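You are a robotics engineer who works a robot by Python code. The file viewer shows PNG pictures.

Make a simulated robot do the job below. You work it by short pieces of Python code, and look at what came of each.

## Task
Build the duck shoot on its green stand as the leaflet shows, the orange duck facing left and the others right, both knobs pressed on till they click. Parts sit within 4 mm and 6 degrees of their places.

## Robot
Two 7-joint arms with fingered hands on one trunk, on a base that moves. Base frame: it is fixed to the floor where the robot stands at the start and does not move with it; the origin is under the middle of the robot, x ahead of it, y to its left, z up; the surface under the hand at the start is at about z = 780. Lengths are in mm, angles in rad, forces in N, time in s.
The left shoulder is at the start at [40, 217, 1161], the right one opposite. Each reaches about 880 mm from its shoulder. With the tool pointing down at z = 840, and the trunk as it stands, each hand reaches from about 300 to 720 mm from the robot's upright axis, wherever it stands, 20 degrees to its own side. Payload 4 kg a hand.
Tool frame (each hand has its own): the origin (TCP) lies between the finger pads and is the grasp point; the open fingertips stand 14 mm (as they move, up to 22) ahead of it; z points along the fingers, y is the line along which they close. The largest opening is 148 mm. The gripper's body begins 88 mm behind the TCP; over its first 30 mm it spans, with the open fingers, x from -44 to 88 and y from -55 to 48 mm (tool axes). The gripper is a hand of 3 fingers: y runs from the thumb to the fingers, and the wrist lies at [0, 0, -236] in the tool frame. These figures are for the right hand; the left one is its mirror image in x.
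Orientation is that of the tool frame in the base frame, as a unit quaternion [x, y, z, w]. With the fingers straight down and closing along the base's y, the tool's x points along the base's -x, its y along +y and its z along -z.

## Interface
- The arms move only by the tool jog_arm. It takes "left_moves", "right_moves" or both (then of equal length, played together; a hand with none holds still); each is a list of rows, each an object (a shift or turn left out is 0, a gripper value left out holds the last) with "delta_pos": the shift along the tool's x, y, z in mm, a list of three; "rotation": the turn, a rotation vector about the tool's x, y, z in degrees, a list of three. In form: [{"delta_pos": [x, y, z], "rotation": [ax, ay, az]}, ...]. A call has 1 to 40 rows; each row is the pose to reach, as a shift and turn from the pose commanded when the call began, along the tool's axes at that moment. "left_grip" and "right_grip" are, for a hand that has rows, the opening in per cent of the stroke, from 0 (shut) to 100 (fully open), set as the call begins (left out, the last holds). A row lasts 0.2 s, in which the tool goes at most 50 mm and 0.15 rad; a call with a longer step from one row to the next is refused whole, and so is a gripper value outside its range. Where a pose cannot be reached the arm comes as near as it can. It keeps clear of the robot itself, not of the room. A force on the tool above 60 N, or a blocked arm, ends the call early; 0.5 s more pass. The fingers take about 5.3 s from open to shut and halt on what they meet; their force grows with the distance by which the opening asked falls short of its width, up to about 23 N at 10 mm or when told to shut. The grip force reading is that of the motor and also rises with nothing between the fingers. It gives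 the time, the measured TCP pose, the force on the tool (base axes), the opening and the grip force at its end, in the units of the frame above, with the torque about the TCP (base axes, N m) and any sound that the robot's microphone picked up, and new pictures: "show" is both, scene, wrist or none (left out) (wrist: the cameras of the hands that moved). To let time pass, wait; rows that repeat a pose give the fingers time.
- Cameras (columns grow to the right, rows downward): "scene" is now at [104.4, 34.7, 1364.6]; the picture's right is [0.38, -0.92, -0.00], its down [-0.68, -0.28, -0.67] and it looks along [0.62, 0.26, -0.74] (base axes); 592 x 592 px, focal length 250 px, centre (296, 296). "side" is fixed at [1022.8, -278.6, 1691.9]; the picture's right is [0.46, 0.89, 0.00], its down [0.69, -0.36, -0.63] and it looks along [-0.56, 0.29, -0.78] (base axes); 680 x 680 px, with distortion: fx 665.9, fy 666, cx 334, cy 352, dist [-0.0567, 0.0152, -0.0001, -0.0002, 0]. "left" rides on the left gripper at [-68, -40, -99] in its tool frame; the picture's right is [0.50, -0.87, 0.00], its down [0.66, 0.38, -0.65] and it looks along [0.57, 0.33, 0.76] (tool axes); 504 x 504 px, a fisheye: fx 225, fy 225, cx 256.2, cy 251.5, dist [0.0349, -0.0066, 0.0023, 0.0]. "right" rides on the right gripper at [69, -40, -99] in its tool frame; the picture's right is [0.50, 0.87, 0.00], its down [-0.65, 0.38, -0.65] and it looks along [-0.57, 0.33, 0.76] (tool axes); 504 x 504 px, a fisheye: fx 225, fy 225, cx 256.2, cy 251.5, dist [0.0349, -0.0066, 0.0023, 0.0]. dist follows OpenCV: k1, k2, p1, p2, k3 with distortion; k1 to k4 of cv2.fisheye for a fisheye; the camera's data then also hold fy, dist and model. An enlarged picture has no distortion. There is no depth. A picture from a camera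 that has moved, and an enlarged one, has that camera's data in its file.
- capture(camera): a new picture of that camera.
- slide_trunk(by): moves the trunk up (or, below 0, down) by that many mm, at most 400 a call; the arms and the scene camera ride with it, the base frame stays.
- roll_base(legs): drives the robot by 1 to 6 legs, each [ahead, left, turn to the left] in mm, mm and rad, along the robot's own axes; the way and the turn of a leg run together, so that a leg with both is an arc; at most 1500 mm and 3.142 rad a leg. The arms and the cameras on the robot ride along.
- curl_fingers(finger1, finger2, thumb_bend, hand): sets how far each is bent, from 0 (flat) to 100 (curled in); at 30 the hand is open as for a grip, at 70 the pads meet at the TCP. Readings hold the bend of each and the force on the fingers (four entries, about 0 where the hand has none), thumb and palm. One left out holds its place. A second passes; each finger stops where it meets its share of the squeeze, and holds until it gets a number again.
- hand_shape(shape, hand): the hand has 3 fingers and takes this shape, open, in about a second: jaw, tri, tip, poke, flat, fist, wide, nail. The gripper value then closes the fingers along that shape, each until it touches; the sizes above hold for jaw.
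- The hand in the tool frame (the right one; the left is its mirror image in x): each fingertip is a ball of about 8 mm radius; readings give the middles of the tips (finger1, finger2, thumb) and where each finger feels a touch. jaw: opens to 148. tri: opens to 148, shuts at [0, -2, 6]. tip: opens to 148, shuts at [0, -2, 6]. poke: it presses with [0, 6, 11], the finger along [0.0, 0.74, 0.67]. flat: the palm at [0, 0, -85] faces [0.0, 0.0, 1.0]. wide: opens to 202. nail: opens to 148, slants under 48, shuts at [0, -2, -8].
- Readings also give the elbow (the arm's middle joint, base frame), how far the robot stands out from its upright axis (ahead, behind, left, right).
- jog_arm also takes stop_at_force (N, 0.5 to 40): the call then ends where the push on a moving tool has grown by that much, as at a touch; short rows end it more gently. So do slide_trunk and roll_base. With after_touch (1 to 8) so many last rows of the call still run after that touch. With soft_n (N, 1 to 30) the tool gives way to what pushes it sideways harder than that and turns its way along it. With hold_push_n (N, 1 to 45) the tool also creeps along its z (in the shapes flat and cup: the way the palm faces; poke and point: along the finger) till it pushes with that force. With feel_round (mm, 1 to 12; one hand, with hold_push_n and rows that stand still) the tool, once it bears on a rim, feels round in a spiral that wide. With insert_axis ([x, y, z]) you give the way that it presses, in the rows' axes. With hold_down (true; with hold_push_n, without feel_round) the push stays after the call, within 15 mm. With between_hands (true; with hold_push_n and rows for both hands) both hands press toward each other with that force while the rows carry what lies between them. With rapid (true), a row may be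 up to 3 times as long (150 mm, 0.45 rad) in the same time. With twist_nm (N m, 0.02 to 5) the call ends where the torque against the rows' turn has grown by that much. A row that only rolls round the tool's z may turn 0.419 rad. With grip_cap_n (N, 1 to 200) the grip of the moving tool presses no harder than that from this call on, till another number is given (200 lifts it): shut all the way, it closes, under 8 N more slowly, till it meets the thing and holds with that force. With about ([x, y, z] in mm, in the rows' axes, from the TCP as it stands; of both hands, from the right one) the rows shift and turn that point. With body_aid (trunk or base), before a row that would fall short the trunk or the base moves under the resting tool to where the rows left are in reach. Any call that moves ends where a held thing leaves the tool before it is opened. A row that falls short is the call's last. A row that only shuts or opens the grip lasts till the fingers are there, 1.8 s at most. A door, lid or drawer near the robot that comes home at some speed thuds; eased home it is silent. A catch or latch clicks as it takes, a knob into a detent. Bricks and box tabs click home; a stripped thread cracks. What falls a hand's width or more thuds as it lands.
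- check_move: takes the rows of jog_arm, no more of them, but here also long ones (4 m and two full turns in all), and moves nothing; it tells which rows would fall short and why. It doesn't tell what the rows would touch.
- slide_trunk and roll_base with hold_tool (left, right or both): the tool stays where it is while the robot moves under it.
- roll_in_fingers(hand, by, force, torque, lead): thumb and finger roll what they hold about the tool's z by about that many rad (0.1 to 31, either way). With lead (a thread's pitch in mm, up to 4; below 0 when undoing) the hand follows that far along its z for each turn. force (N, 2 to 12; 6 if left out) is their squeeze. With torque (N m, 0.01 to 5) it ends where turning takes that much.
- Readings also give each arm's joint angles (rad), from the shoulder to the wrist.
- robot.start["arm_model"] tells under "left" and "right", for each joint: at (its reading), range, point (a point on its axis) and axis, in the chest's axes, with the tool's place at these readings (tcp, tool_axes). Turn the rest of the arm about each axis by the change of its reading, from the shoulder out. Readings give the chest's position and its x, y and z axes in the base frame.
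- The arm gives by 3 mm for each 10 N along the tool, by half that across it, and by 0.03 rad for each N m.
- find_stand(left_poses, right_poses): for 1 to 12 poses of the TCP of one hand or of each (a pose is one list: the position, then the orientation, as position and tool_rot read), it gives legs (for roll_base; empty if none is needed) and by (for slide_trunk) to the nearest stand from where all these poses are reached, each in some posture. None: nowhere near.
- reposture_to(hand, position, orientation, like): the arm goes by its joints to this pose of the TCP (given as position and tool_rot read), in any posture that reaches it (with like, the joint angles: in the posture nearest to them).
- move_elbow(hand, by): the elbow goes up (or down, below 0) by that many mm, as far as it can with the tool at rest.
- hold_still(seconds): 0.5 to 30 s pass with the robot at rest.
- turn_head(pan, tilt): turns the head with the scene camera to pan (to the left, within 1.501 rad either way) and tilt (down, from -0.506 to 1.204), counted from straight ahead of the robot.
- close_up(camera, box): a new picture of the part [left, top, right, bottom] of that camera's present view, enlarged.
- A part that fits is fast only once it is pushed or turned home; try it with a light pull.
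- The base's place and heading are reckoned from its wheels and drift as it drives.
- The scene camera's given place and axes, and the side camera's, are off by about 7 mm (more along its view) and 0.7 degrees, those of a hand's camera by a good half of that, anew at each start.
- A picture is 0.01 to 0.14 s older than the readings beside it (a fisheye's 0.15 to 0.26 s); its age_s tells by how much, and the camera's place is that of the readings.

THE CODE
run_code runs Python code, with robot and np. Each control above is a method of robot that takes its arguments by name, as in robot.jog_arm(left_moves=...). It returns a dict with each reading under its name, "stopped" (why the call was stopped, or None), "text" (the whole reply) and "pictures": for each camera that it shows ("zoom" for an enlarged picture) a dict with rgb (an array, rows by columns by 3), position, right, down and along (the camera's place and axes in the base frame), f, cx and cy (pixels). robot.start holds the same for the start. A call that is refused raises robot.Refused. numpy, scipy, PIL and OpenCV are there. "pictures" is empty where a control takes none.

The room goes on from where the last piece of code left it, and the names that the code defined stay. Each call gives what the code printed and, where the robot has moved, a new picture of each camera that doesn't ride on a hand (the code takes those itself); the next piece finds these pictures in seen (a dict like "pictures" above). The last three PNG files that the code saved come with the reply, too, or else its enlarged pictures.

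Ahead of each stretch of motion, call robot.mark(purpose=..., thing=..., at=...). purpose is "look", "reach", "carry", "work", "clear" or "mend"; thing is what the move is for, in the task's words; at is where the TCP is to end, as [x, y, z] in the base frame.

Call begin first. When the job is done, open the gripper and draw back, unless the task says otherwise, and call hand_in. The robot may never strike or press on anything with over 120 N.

Request:
begin()

```text
The code runs in /workdir/runs/start0.
clock: 0.0
left_position: [425.0, 354.4, 1070.6]
left_tool_rot: [0.001, 1.0, -0.001, -0.001]
left_ft_force: [-0.4, 0.3, -0.3]
left_wrist_torque: [0.01, 0.0, 0.0]
left_gripper_width: 147.8
left_grip_force: 0.0
left_shape: jaw
left_bend: [30.0, 30.0, 30.0]
left_finger forces: [0.0, 0.0, 0.0, 0.0, 0.0, 0.0]
left_fingertips: [[-71.5, 40.5, 6.1], [71.0, 40.7, 6.3], [0.0, -82.4, 6.3]]
left_joint angles: [-0.435, 2.353, 0.38, 1.899, -1.347, 1.433, -1.449]
left_elbow: [174.1, 468.9, 1391.2]
right_position: [521.6, 9.6, 1089.9]
right_tool_rot: [0.0, 1.0, 0.0, -0.001]
right_ft_force: [-0.2, 0.7, 0.6]
right_wrist_torque: [-0.01, 0.0, -0.01]
right_gripper_width: 148.0
right_grip_force: 0.1
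right_shape: jaw
right_bend: [30.0, 30.0, 30.0]
right_finger forces: [0.1, 0.1, 0.1, 0.0, 0.0, 0.0]
right_fingertips: [[70.8, 40.2, 5.4], [-70.9, 40.7, 5.8], [-0.1, -81.8, 6.2]]
right_joint angles: [1.845, 0.127, -1.459, 1.292, -2.143, 2.227, 1.979]
right_elbow: [392.5, -235.0, 1262.6]
trunk travel left (down, up): [-332.0, 174.0]
robot x, y, heading: [1.1, -4.2, 0.003]
stands out: [604.0, 276.0, 550.0, 299.0]
chest position: [5.6, 1.0, 1160.1]
chest axes: [[1.0, 0.0, -0.0044], [0.0, 1.0, -0.0015], [0.0044, 0.0015, 1.0]]
head pan, tilt: [0.394, 0.826]
at 0 s; pictures: scene, side
```

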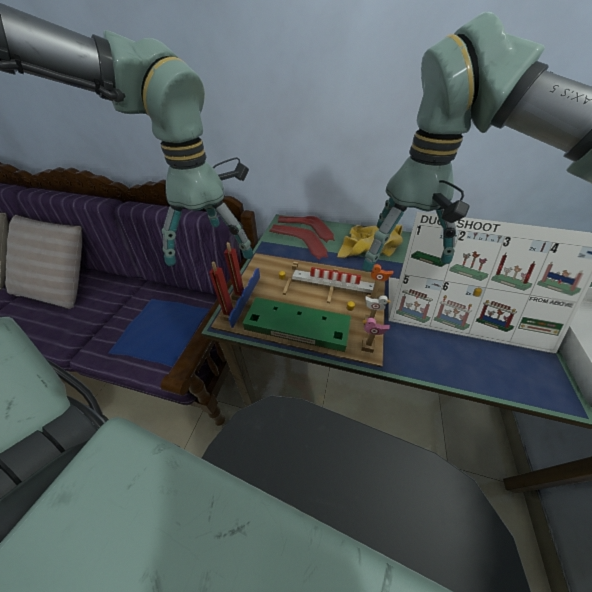

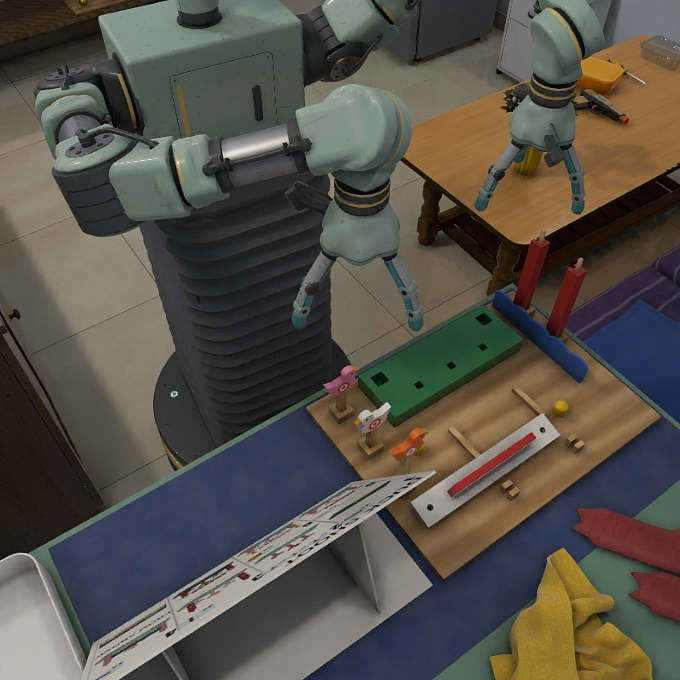

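```python
from PIL import Image
import json
def save(p,name):
    Image.fromarray(p['rgb']).save(name)
def cu(cam,box,name):
    r=robot.close_up(camera=cam,box=box)
    p=r['pictures']['zoom']; save(p,name); return p
p=cu('scene',[385,190,592,397],'leaf.png')
print({k:(v if k!='rgb' else v.shape) for k,v in p.items()})
p=cu('scene',[195,200,405,410],'parts.png')
p=cu('side',[290,210,680,600],'side.png')
print(robot.start.keys())
for k,v in robot.start['pictures'].items(): print(k,{a:b for a,b in v.items() if a!='rgb'})
print(robot.start['arm_model'])
```

```text
{'position': array([ 104.4,   34.7, 1364.6]), 'right': array([ 3.843e-01, -9.232e-01, -3.000e-04]), 'down': array([-0.6819, -0.2837, -0.6741]), 'along': array([ 0.6223,  0.2593, -0.7386]), 'f': 715.6, 'cx': -254.5, 'cy': 303.1, 'age_s': 0.043, 'rgb': (592, 592, 3)}
dict_keys(['stopped', 'text', 'clock', 'left_position', 'left_tool_rot', 'left_ft_force', 'left_wrist_torque', 'left_gripper_width', 'left_grip_force', 'left_shape', 'left_bend', 'left_finger forces', 'left_fingertips', 'left_joint angles', 'left_elbow', 'right_position', 'right_tool_rot', 'right_ft_force', 'right_wrist_torque', 'right_gripper_width', 'right_grip_force', 'right_shape', 'right_bend', 'right_finger forces', 'right_fingertips', 'right_joint angles', 'right_elbow', 'trunk travel left (down, up)', 'robot x, y, heading', 'stands out', 'chest position', 'chest axes', 'head pan, tilt', 'pictures', 'arm_model'])
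scene {'position': array([ 104.4,   34.7, 1364.6]), 'right': array([ 3.843e-01, -9.232e-01, -3.000e-04]), 'down': array([-0.6819, -0.2837, -0.6741]), 'along': array([ 0.6223,  0.2593, -0.7386]), 'f': 250.2, 'cx': 296.0, 'cy': 296.0, 'age_s': 0.043}
right {'position': array([ 453. ,  -28.9, 1189.2]), 'right': array([-0.4994,  0.8664, -0.    ]), 'down': array([0.6556, 0.3779, 0.6538]), 'along': array([ 0.5664,  0.3264, -0.7568]), 'f': 225.0, 'cx': 256.2, 'cy': 251.5, 'fy': 225.0, 'dist': array([ 0.0349, -0.0066,  0.0023,  0.    ]), 'model': 'fisheye', 'age_s': 0.225}
left {'position': array([ 493.4,  315.4, 1169.7]), 'right': array([-0.5008, -0.8656,  0.0017]), 'down': array([-0.6547,  0.3801,  0.6534]), 'along': array([-0.5663,  0.3261, -0.757 ]), 'f': 225.0, 'cx': 256.2, 'cy': 251.5, 'fy': 225.0, 'dist': array([ 0.0349, -0.0066,  0.0023,  0.    ]), 'model': 'fisheye', 'age_s': 0.179}
side {'position': array([1022.8, -278.6, 1691.9]), 'right': array([0.4596, 0.8881, 0.    ]), 'down': array([ 0.6907, -0.3574, -0.6286]), 'along': array([-0.5583,  0.2889, -0.7777]), 'f': 665.9, 'cx': 334.0, 'cy': 352.0, 'fy': 666.0, 'dist': array([-0.0567,  0.0152, -0.0001, -0.0002,  0.    ]), 'model': 'radial', 'age_s': 0.024}
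{'left': {'at': [-0.43511, 2.3534, 0.37978, 1.89857, -1.34792, 1.43292, -1.44827], 'range': [[-1.15192, 2.96706], [-0.40143, 2.56563], [-2.56563, 2.56563], [0.03491, 2.51327], [-2.86234, 2.86234], [-2.86234, 2.86234], [-3.00197, 3.00197]], 'point': [[34.9, 144.6, 1.2], [34.9, 214.8, 1.3], [67.2, 292.4, 71.6], [171.1, 465.5, 231.2], [260.5, 440.9, 217.1], [413.2, 351.2, 151.4], [413.6, 351.3, 96.4]], 'axis': [[0.0, -1.0, -0.0015], [0.9087, 0.0006, -0.4175], [-0.2944, -0.7081, -0.6418], [0.0619, 0.656, -0.7522], [-0.8081, 0.4753, 0.348], [0.1024, 0.8584, 0.5026], [-0.0077, -0.0019, 1.0]], 'slides': [False, False, False, False, False, False, False], 'tcp': [415.0, 351.6, -84.3], 'tool_axes': [[-1.0, 0.0005, -0.0077], [0.0005, 1.0, 0.0019], [0.0077, 0.0019, -1.0]]}, 'right': {'at': [1.84394, 0.12758, -1.4591, 1.29085, -2.14257, 2.22774, 1.97851], 'range': [[-1.15192, 2.96706], [-0.40143, 2.56563], [-2.56563, 2.56563], [0.03491, 2.51327], [-2.86234, 2.86234], [-2.86234, 2.86234], [-3.00197, 3.00197]], 'point': [[34.9, -148.2, 0.8], [34.9, -218.3, 0.6], [139.4, -232.3, 30.4], [386.1, -235.4, 104.2], [444.1, -166.2, 129.7], [510.4, 6.0, 169.9], [510.8, 6.2, 114.9]], 'axis': [[0.0, -1.0, -0.0015], [0.274, 0.0015, -0.9617], [0.9539, -0.1277, 0.2716], [-0.286, -0.112, 0.9517], [0.3512, 0.9118, 0.2128], [-0.3396, 0.7962, -0.5007], [0.0076, 0.0026, -1.0]], 'slides': [False, False, False, False, False, False, False], 'tcp': [512.2, 6.7, -65.8], 'tool_axes': [[-1.0, -0.0001, -0.0076], [-0.0001, 1.0, 0.0026], [0.0076, 0.0026, -1.0]]}}
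at 0 s; pictures: leaf.png, parts.png, side.png
```

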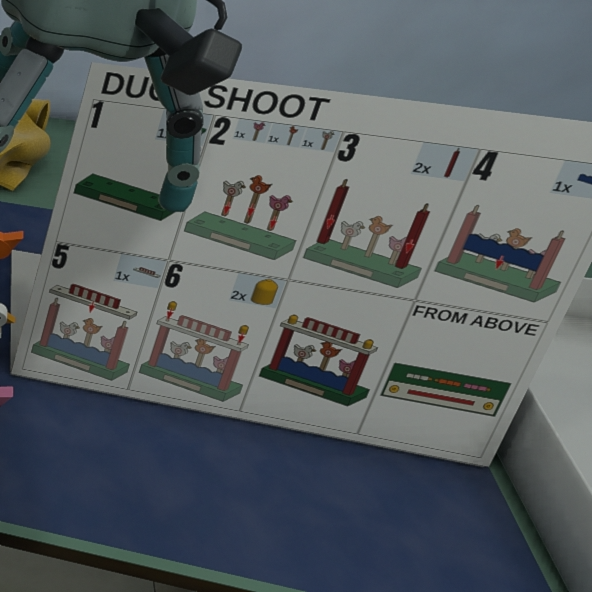

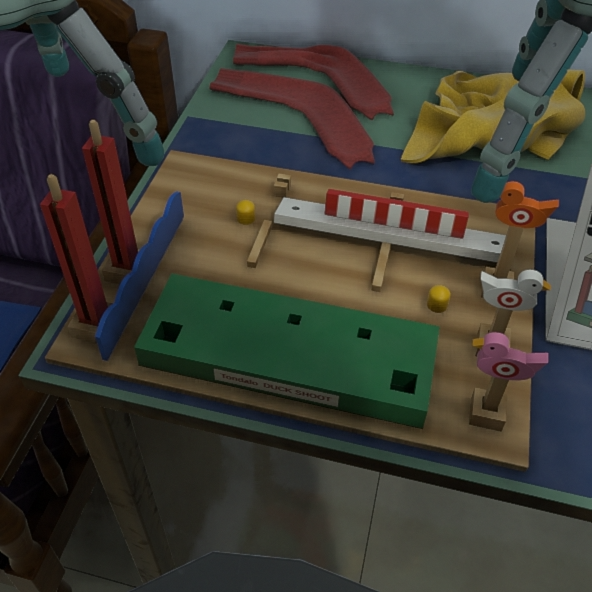

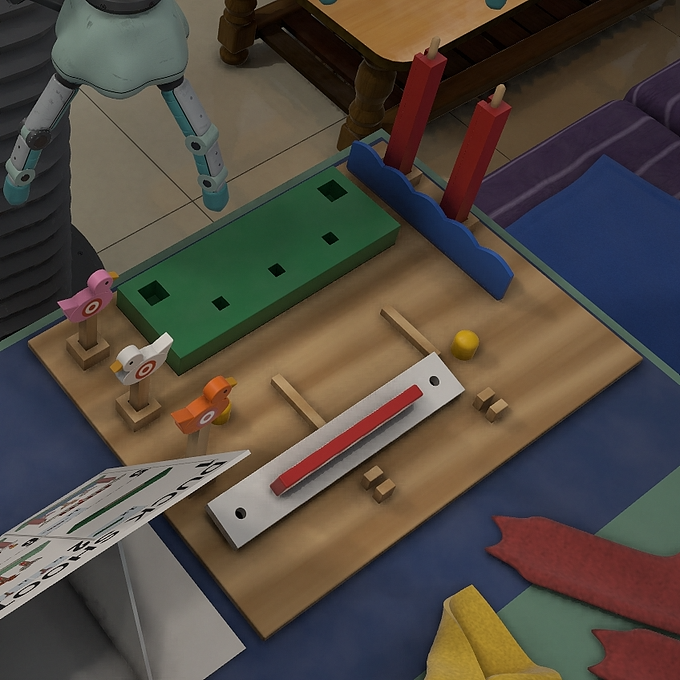

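```python
def cu2(cam,box,name,size=1000):
    r=robot.close_up(camera=cam,box=box)
    p=r['pictures']['zoom']
    Image.fromarray(p['rgb']).resize((size,size),Image.LANCZOS).save(name); return p
cu2('scene',[440,220,540,320],'a.png')
cu2('scene',[492,240,592,340],'b.png')
cu2('scene',[390,255,490,355],'c.png')
```

```text
at 0 s; pictures: a.png, b.png, c.png
```

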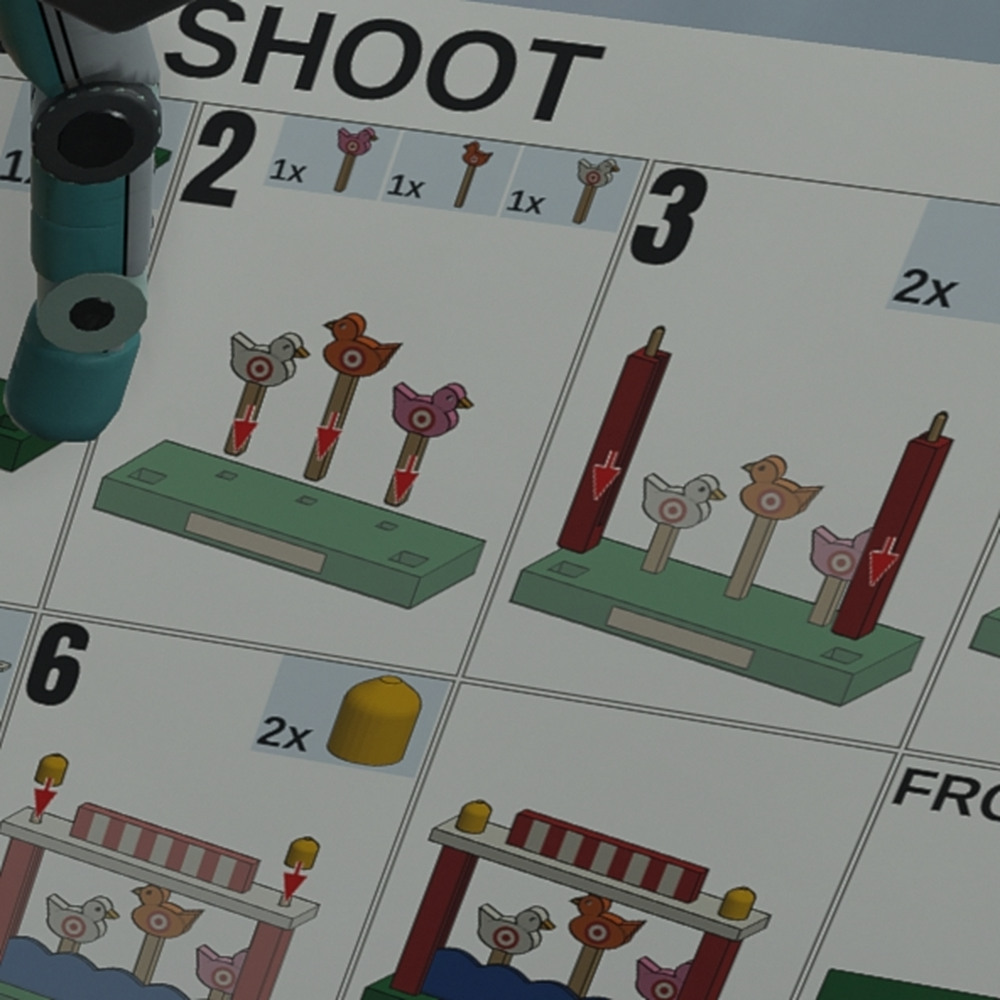

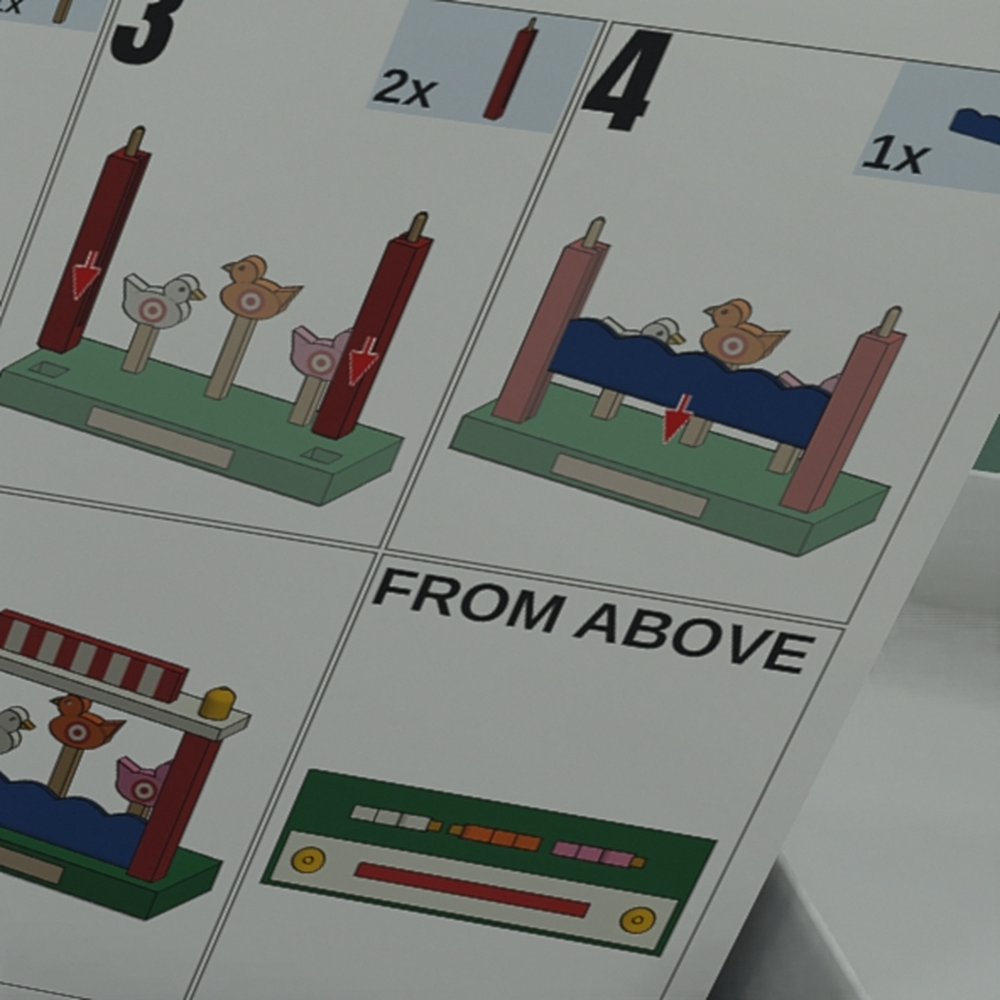

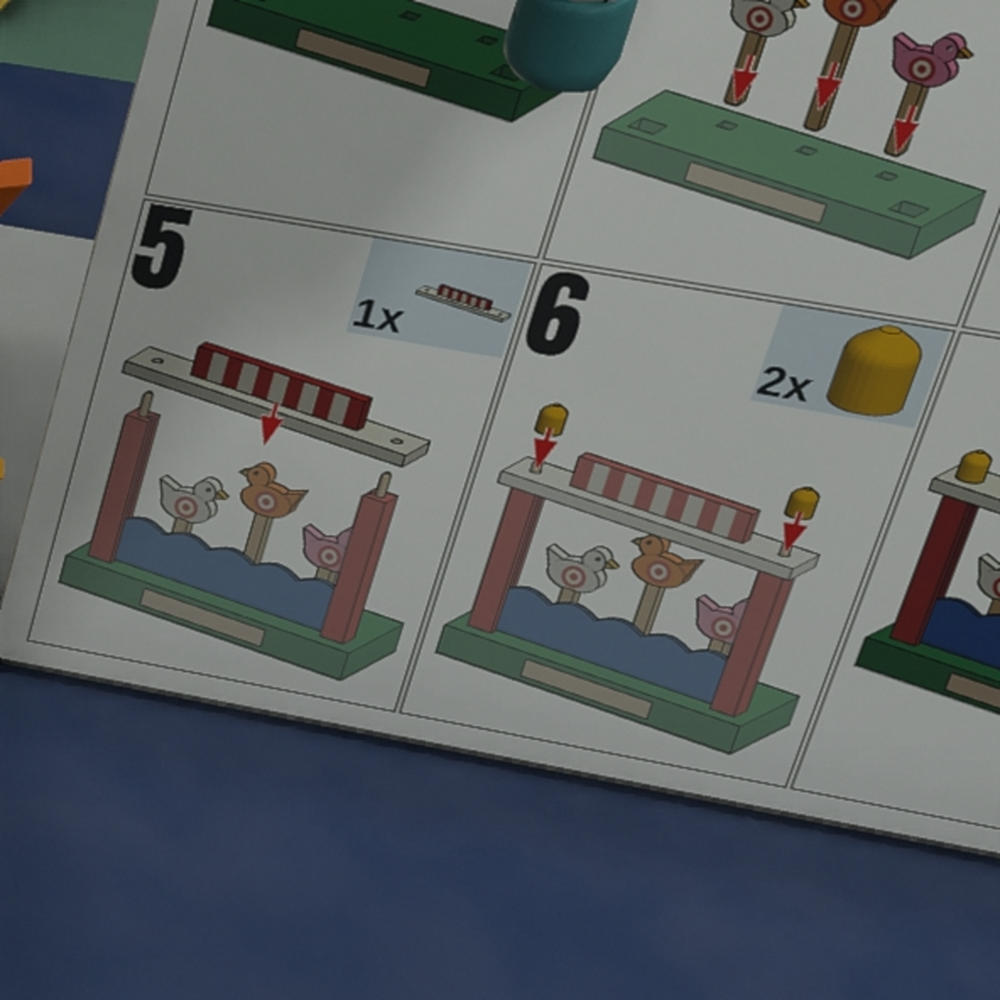

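```python
Z={}
Z['s_left']=cu2('scene',[200,235,300,335],'a.png',1184)
Z['s_mid']=cu2('scene',[265,255,365,355],'b.png',1184)
Z['s_right']=cu2('scene',[320,260,420,360],'c.png',1184)
```

```text
at 0 s; pictures: a.png, b.png, c.png
```

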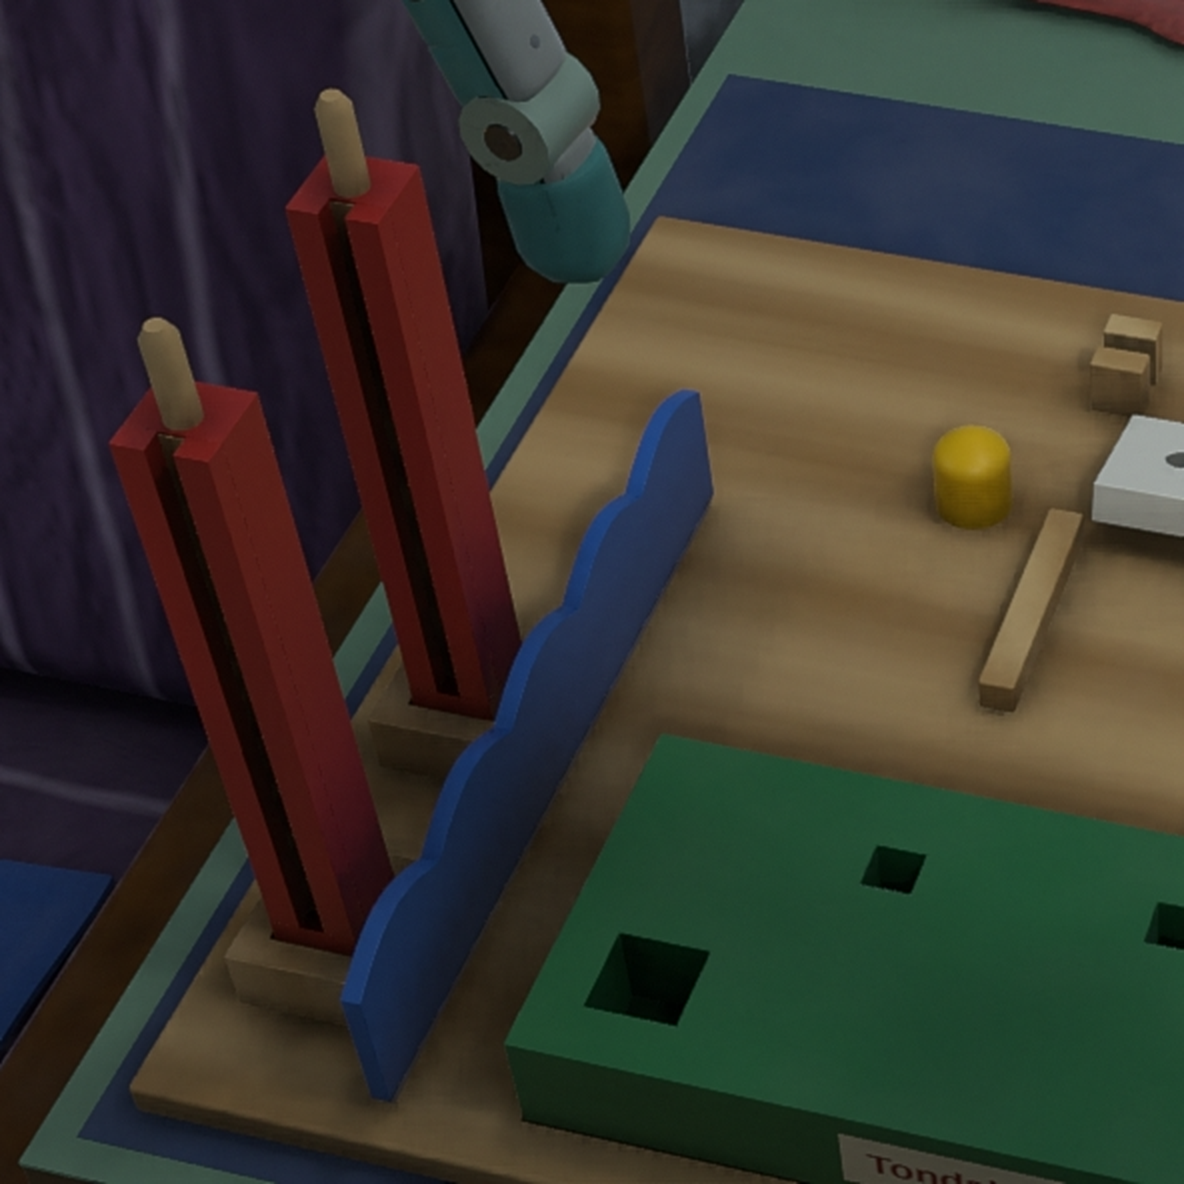

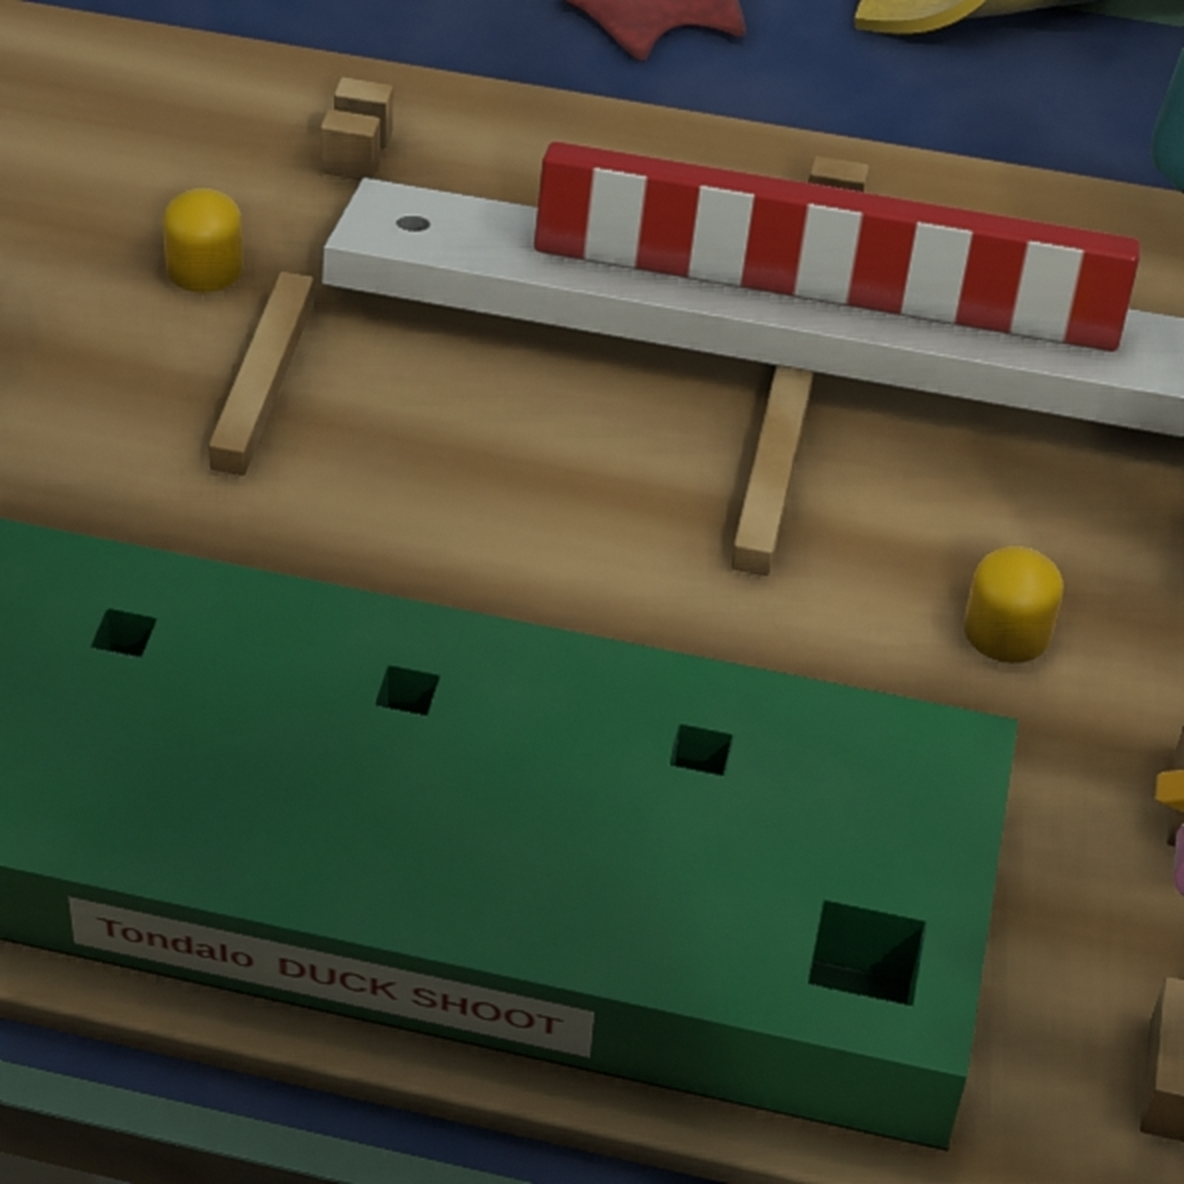

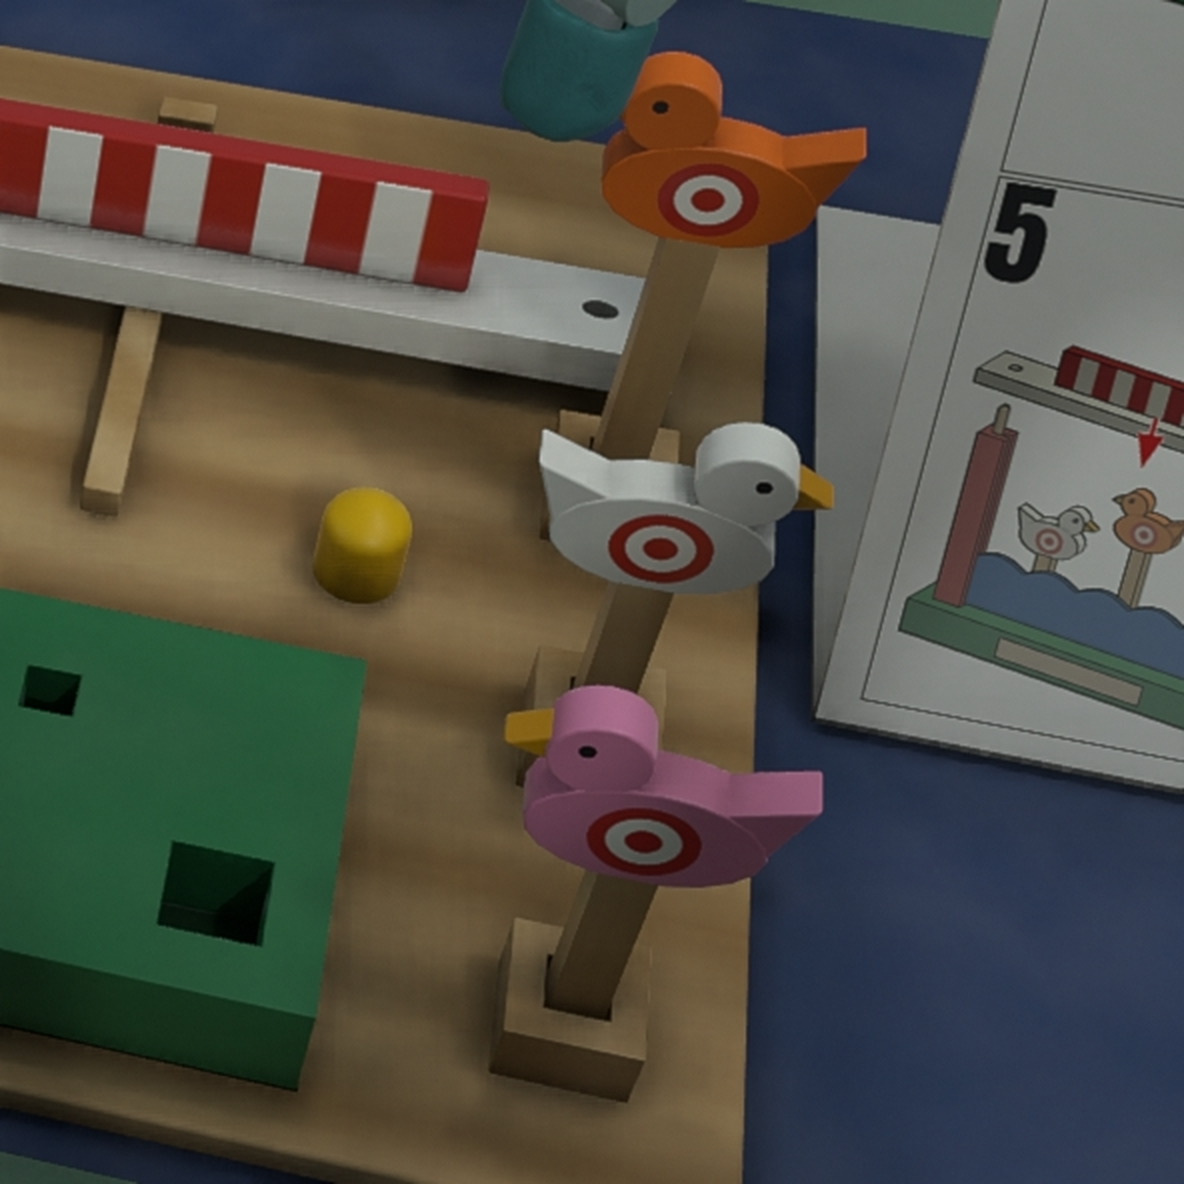

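```python
Z['d_left']=cu2('side',[450,220,620,390],'a.png',1360)
Z['d_right']=cu2('side',[305,335,475,505],'b.png',1360)
Z['d_roof']=cu2('side',[405,365,595,555],'c.png',1360)
```

```text
at 0 s; pictures: a.png, b.png, c.png
```

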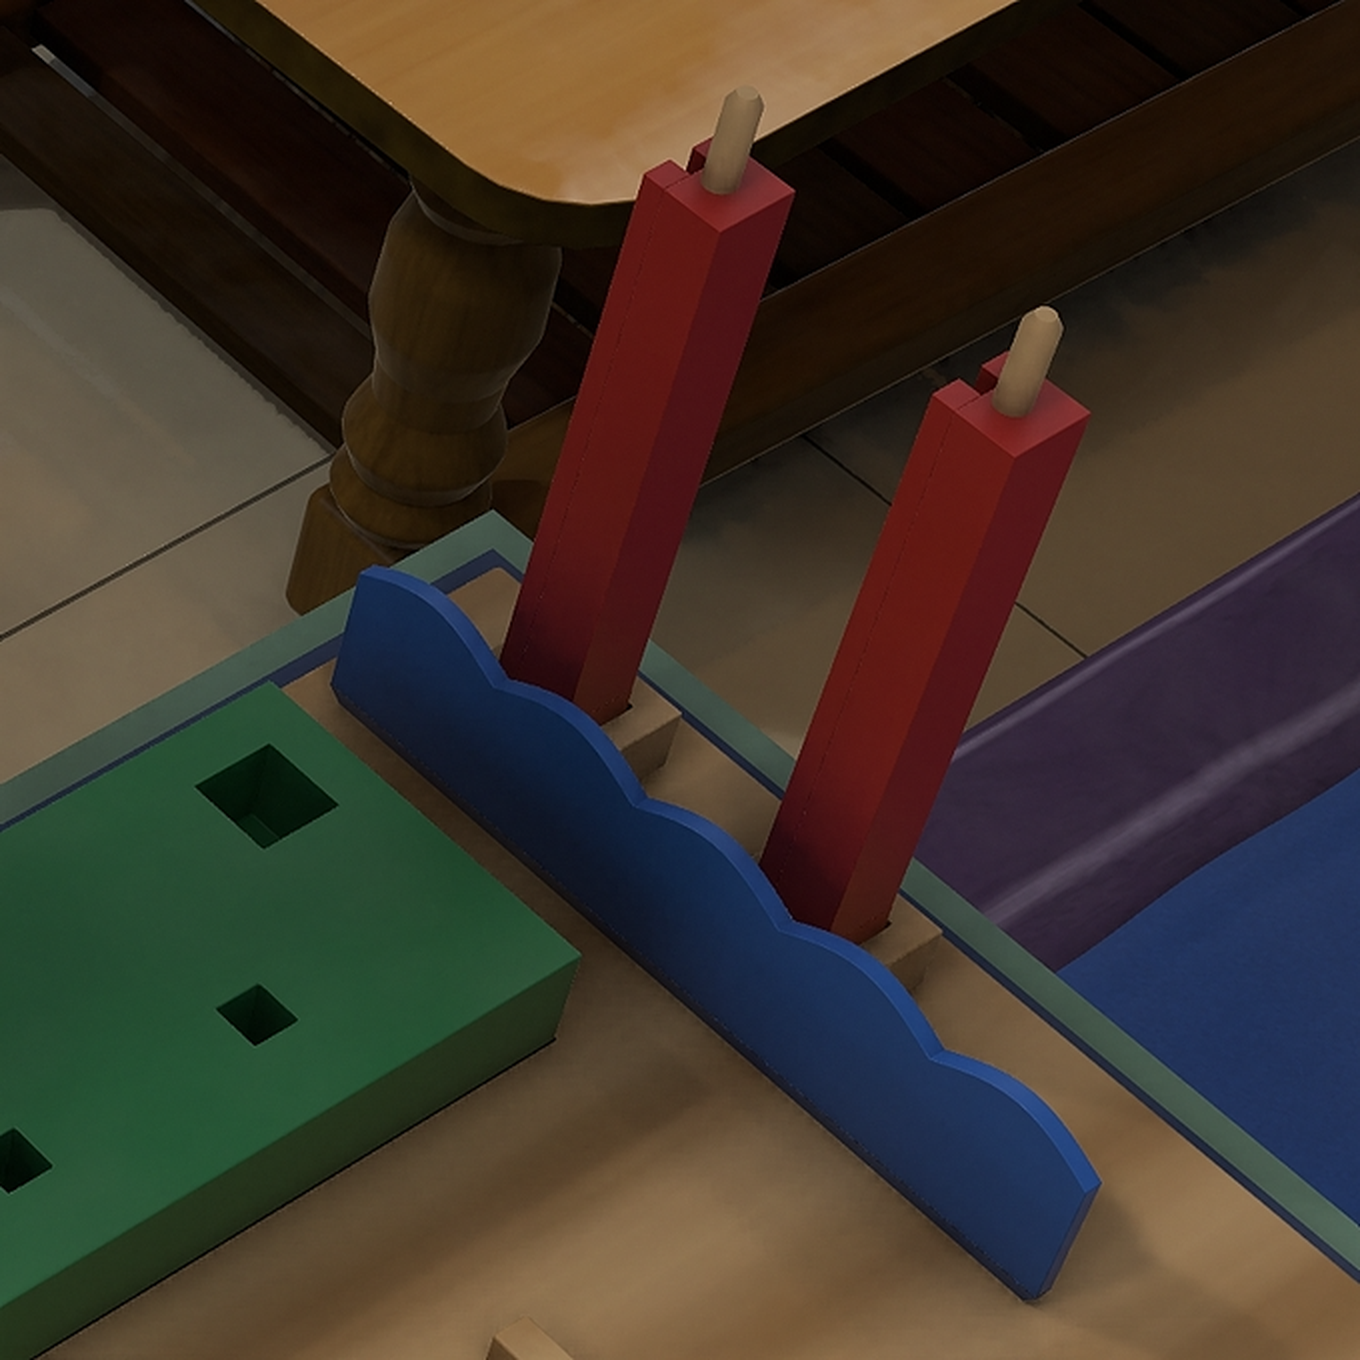

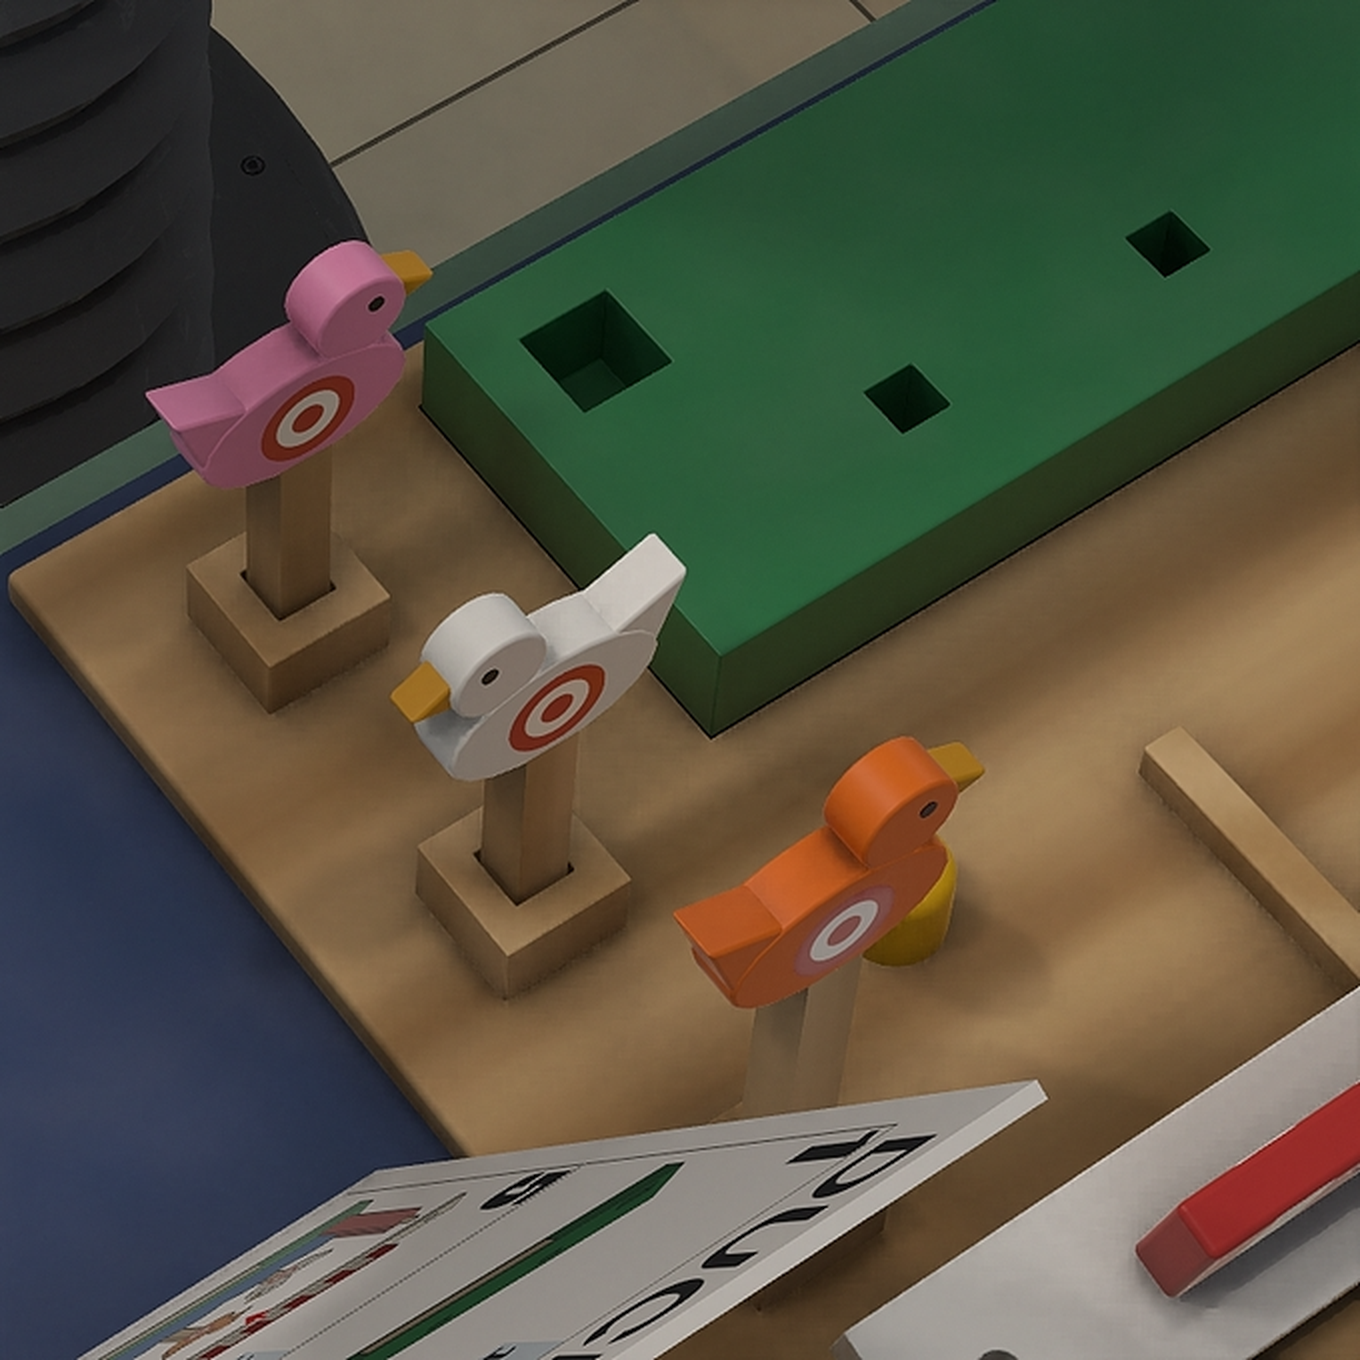

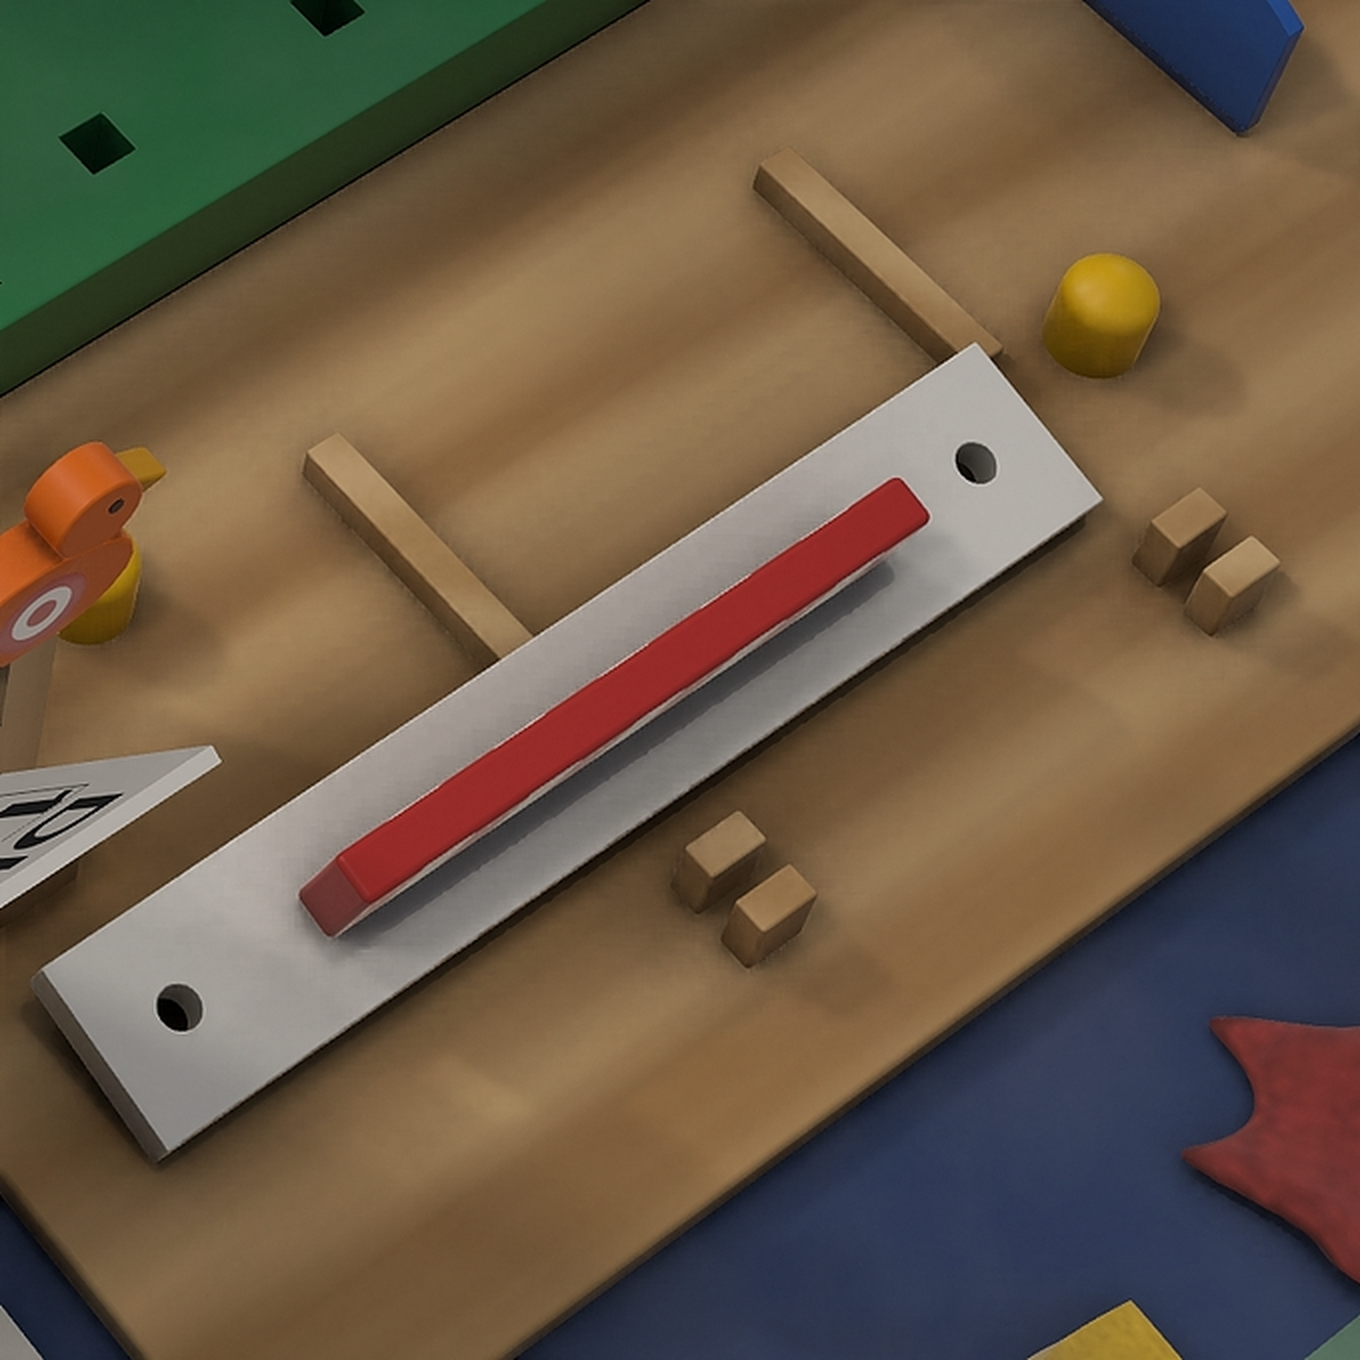

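```python
np.set_printoptions(precision=1,suppress=True,linewidth=150)
SZ={'s_left':1184,'s_mid':1184,'s_right':1184,'d_left':1360,'d_right':1360,'d_roof':1360}
def ray(p,uv,size=None):
    s=1 if size is None else p['rgb'].shape[1]/size
    u=(uv[0]+0.5)*s-0.5; v=(uv[1]+0.5)*s-0.5
    u=uv[0]*s; v=uv[1]*s
    d=p['along']+p['right']*(u-p['cx'])/p['f']+p['down']*(v-p['cy'])/p.get('fy',p['f'])
    return np.array(p['position']),d/np.linalg.norm(d)
def tri(rays):
    A=np.zeros((3,3));b=np.zeros(3)
    for o,d in rays:
        M=np.eye(3)-np.outer(d,d);A+=M;b+=M@o
    X=np.linalg.solve(A,b)
    return X,[np.linalg.norm(np.cross(X-o,d)) for o,d in rays]
for k in Z: print(k,{a:b for a,b in Z[k].items() if a in('f','fy','cx','cy')})
OBS={
'Lh_fl':[('s_left',(585,1008)),('d_left',(269,743))],
'Lh_fr':[('s_left',(678,1025)),('d_left',(195,788))],
'Lh_br':[('s_left',(709,949)),('d_left',(264,849))],
'Lh_bl':[('s_left',(622,934)),('d_left',(339,802))],
'st_fl':[('s_left',(506,1045)),('d_left',(273,680))],
'st_bl':[('s_left',(663,734)),('d_left',(581,956))],
'h1_fl':[('s_left',(862,885)),('s_mid',(92,648)),('d_left',(258,984))],
'h1_fr':[('s_left',(912,893)),('s_mid',(142,656)),('d_left',(217,1010))],
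'h1_br':[('s_left',(926,853)),('s_mid',(156,616)),('d_left',(256,1046))],
'h1_bl':[('s_left',(877,846)),('s_mid',(108,609)),('d_left',(298,1018))],
'h2_fl':[('s_mid',(376,706)),('d_right',(1170,210))],
'h2_fr':[('s_mid',(429,715)),('d_right',(1126,239))],
'h2_br':[('s_mid',(440,674)),('d_right',(1166,277))],
'h2_bl':[('s_mid',(388,666)),('d_right',(1211,248))],
'h3_fl':[('s_mid',(670,766)),('d_right',(909,364))],
'h3_fr':[('s_mid',(725,775)),('d_right',(864,393))],
'h3_br':[('s_mid',(732,733)),('d_right',(904,433))],
'h3_bl':[('s_mid',(679,725)),('d_right',(950,403))],
'Rh_fl':[('s_mid',(808,984)),('d_right',(606,290))],
'Rh_fr':[('s_mid',(913,1004)),('d_right',(520,341))],
'Rh_br':[('s_mid',(925,919)),('d_right',(585,412))],
'Rh_bl':[('s_mid',(825,901)),('d_right',(673,360))],
'st_fr':[('s_mid',(965,1075)),('d_right',(425,324))],
'st_br':[('s_mid',(1018,719)),('d_right',(720,656))],
'p1_fl':[('s_left',(110,443))],
'p1_fr':[('s_left',(208,462)),('d_left',(643,175))],
'p1_br':[('s_left',(258,393)),('d_left',(721,233))],
'p1_tip':[('s_left',(156,324)),('d_left',(746,92))],
'p2_fr':[('s_left',(378,224)),('d_left',(932,396))],
'p2_br':[('s_left',(418,167)),('d_left',(1015,457))],
'p2_tip':[('s_left',(333,95)),('d_left',(1045,312))],
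'w_f_top_r':[('s_left',(360,1005)),('d_left',(361,572))],
'w_f_bot_r':[('s_left',(392,1100)),('d_left',(332,690))],
'w_b_top_r':[('s_left',(699,393)),('d_left',(1087,1190))],
'w_b_bot_r':[('s_left',(714,494)),('d_left',(1030,1300))],
'rf_fl':[('s_mid',(324,249)),('d_roof',(975,342))],
'rf_bl':[('s_mid',(364,179)),('d_roof',(1103,497))],
'rf_hl':[('s_mid',(413,223)),('d_roof',(976,463))],
'rf_hr':[('s_right',(600,309)),('d_roof',(180,1007))],
'sg_fl':[('s_mid',(543,160)),('d_roof',(899,476))],
'sg_bl':[('s_mid',(551,143)),('d_roof',(931,518))],
'sg_fr':[('s_mid',(1137,260)),('d_roof',(339,856))],
'sg_br':[('s_mid',(1138,240)),('d_roof',(369,903))],
'pk_tail_f':[('s_right',(822,812)),('d_right',(146,392))],
'pk_tail_b':[('s_right',(822,773)),('d_right',(172,428))],
'wh_tail_f':[('s_right',(540,463)),('d_right',(654,533))],
'wh_tail_b':[('s_right',(544,430)),('d_right',(686,570))],
'or_tail_f':[('s_right',(866,157)),('d_right',(674,914))],
'or_tail_b':[('s_right',(865,128)),('d_right',(706,953))],
'pkb_fr':[('s_right',(644,1058)),('d_right',(187,568))],
'board_fl':[('s_left',(131,1088)),('d_left',(498,567))],
'bar1_f':[('s_mid',(246,451)),('d_roof',(757,167))],
'bar2_f':[('s_mid',(772,553)),('d_roof',(305,453))],
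'blk_bl':[('s_mid',(342,78)),('d_roof',(1279,562))],
}
for k,o in OBS.items():
    if len(o)<2: continue
    X,e=tri([ray(Z[n],uv,SZ[n]) for n,uv in o]); print(k,X,np.array(e))
for c in('left','right'):
    p=robot.capture(camera=c)['pictures'][c]; Z[c+'0']=p
    Image.fromarray(p['rgb']).resize((1008,1008),Image.LANCZOS).save(c+'.png')
```

```text
s_left {'f': 1481.2, 'cx': 568.3, 'cy': 361.1}
s_mid {'f': 1481.2, 'cx': 183.5, 'cy': 242.7}
s_right {'f': 1481.2, 'cx': -142.1, 'cy': 213.1}
d_left {'f': 2612.2, 'cx': -456.1, 'cy': 526.7}
d_right {'f': 2649.0, 'cx': 115.7, 'cy': 67.7}
d_roof {'f': 2339.1, 'cx': -249.6, 'cy': -44.4}
Lh_fl [438.2 317.7 816.2] [6.7 6.7]
Lh_fr [441.9 295.  816.6] [6.5 6.5]
Lh_br [464.  298.5 816.7] [6.1 6.1]
Lh_bl [460.5 320.5 816.7] [6.9 6.9]
st_fl [422.5 329.8 815.7] [7. 7.]
st_bl [520.9 342.2 815.7] [6.2 6.2]
h1_fl [495.  272.3 815.8] [4.3 4.2 8.5]
h1_fr [497.1 260.  816.2] [4.3 4.2 8.5]
h1_br [509.4 261.9 816.5] [4.1 4.  8.1]
h1_bl [507.1 274.1 816.2] [4.2 4.3 8.6]
h2_fl [504.2 204.3 818.1] [6.4 6.4]
h2_fr [506.4 191.8 818.2] [6.5 6.5]
h2_br [518.6 193.8 818.3] [6.3 6.3]
h2_bl [516.5 206.3 818. ] [6.4 6.4]
h3_fl [513.1 134.6 818.9] [6.2 6.2]
h3_fr [515.3 122.2 819.3] [6.4 6.4]
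h3_br [527.5 124.3 819.2] [6.2 6.2]
h3_bl [525.4 136.6 818.9] [6.3 6.3]
Rh_fl [468.2  88.4 819.7] [6.6 6.6]
Rh_fr [471.6  66.1 820.3] [6.6 6.6]
Rh_br [493.6  69.2 820.5] [6.3 6.3]
Rh_bl [490.3  91.3 820. ] [6.7 6.7]
st_fr [458.7  51.1 820.3] [6.4 6.4]
st_br [556.5  63.9 819.6] [6.1 6.1]
p1_fr [440.7 381.6 961.3] [4.9 4.9]
p1_br [462.4 384.5 961.4] [5.1 5.1]
p1_tip [450.2 393.5 986.1] [4.7 4.7]
p2_fr [519.8 391.8 961.3] [4.9 4.9]
p2_br [541.  394.8 961.2] [5. 5.]
p2_tip [529.  403.5 986.2] [5. 5.]
w_f_top_r [412.4 359.5 827.7] [6.6 6.6]
w_f_bot_r [413.2 359.7 789.1] [6.4 6.4]
w_b_top_r [627.4 387.8 827.5] [6.2 6.2]
w_b_bot_r [627.2 387.2 789.5] [5.8 5.8]
rf_fl [653.3 281.  808.3] [6. 6.]
rf_bl [695.  286.6 797.9] [6.1 6.1]
rf_hl [677.  264.  803.7] [5.8 5.8]
rf_hr [706.2  35.8 806.3] [5.4 5.4]
sg_fl [683.6 228.9 833.5] [5.7 5.7]
sg_bl [694.  230.2 830.6] [5.6 5.6]
sg_fr [703.6  71.5 835.3] [5.5 5.5]
sg_br [714.2  72.6 832.5] [5.1 5.1]
pk_tail_f [494.3 -29.7 891.5] [6. 6.]
pk_tail_b [503.8 -28.7 891.2] [5.7 5.7]
wh_tail_f [565.3  39.3 889.7] [5.6 5.6]
wh_tail_b [575.1  40.5 889.7] [5.6 5.6]
or_tail_f [651.7  -8.7 921.8] [4.9 4.9]
or_tail_b [660.8  -7.5 922.1] [4.5 4.5]
pkb_fr [482.7 -16.2 809.1] [6.4 6.4]
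board_fl [395.1 422.8 783.5] [6.6 6.6]
bar1_f [585.4 274.5 796.4] [5.9 5.9]
bar2_f [602.8 135.6 798. ] [5.9 5.9]
blk_bl [727.8 307.  803.3] [5.7 5.7]
at 0 s; pictures: left.png, right.png
```

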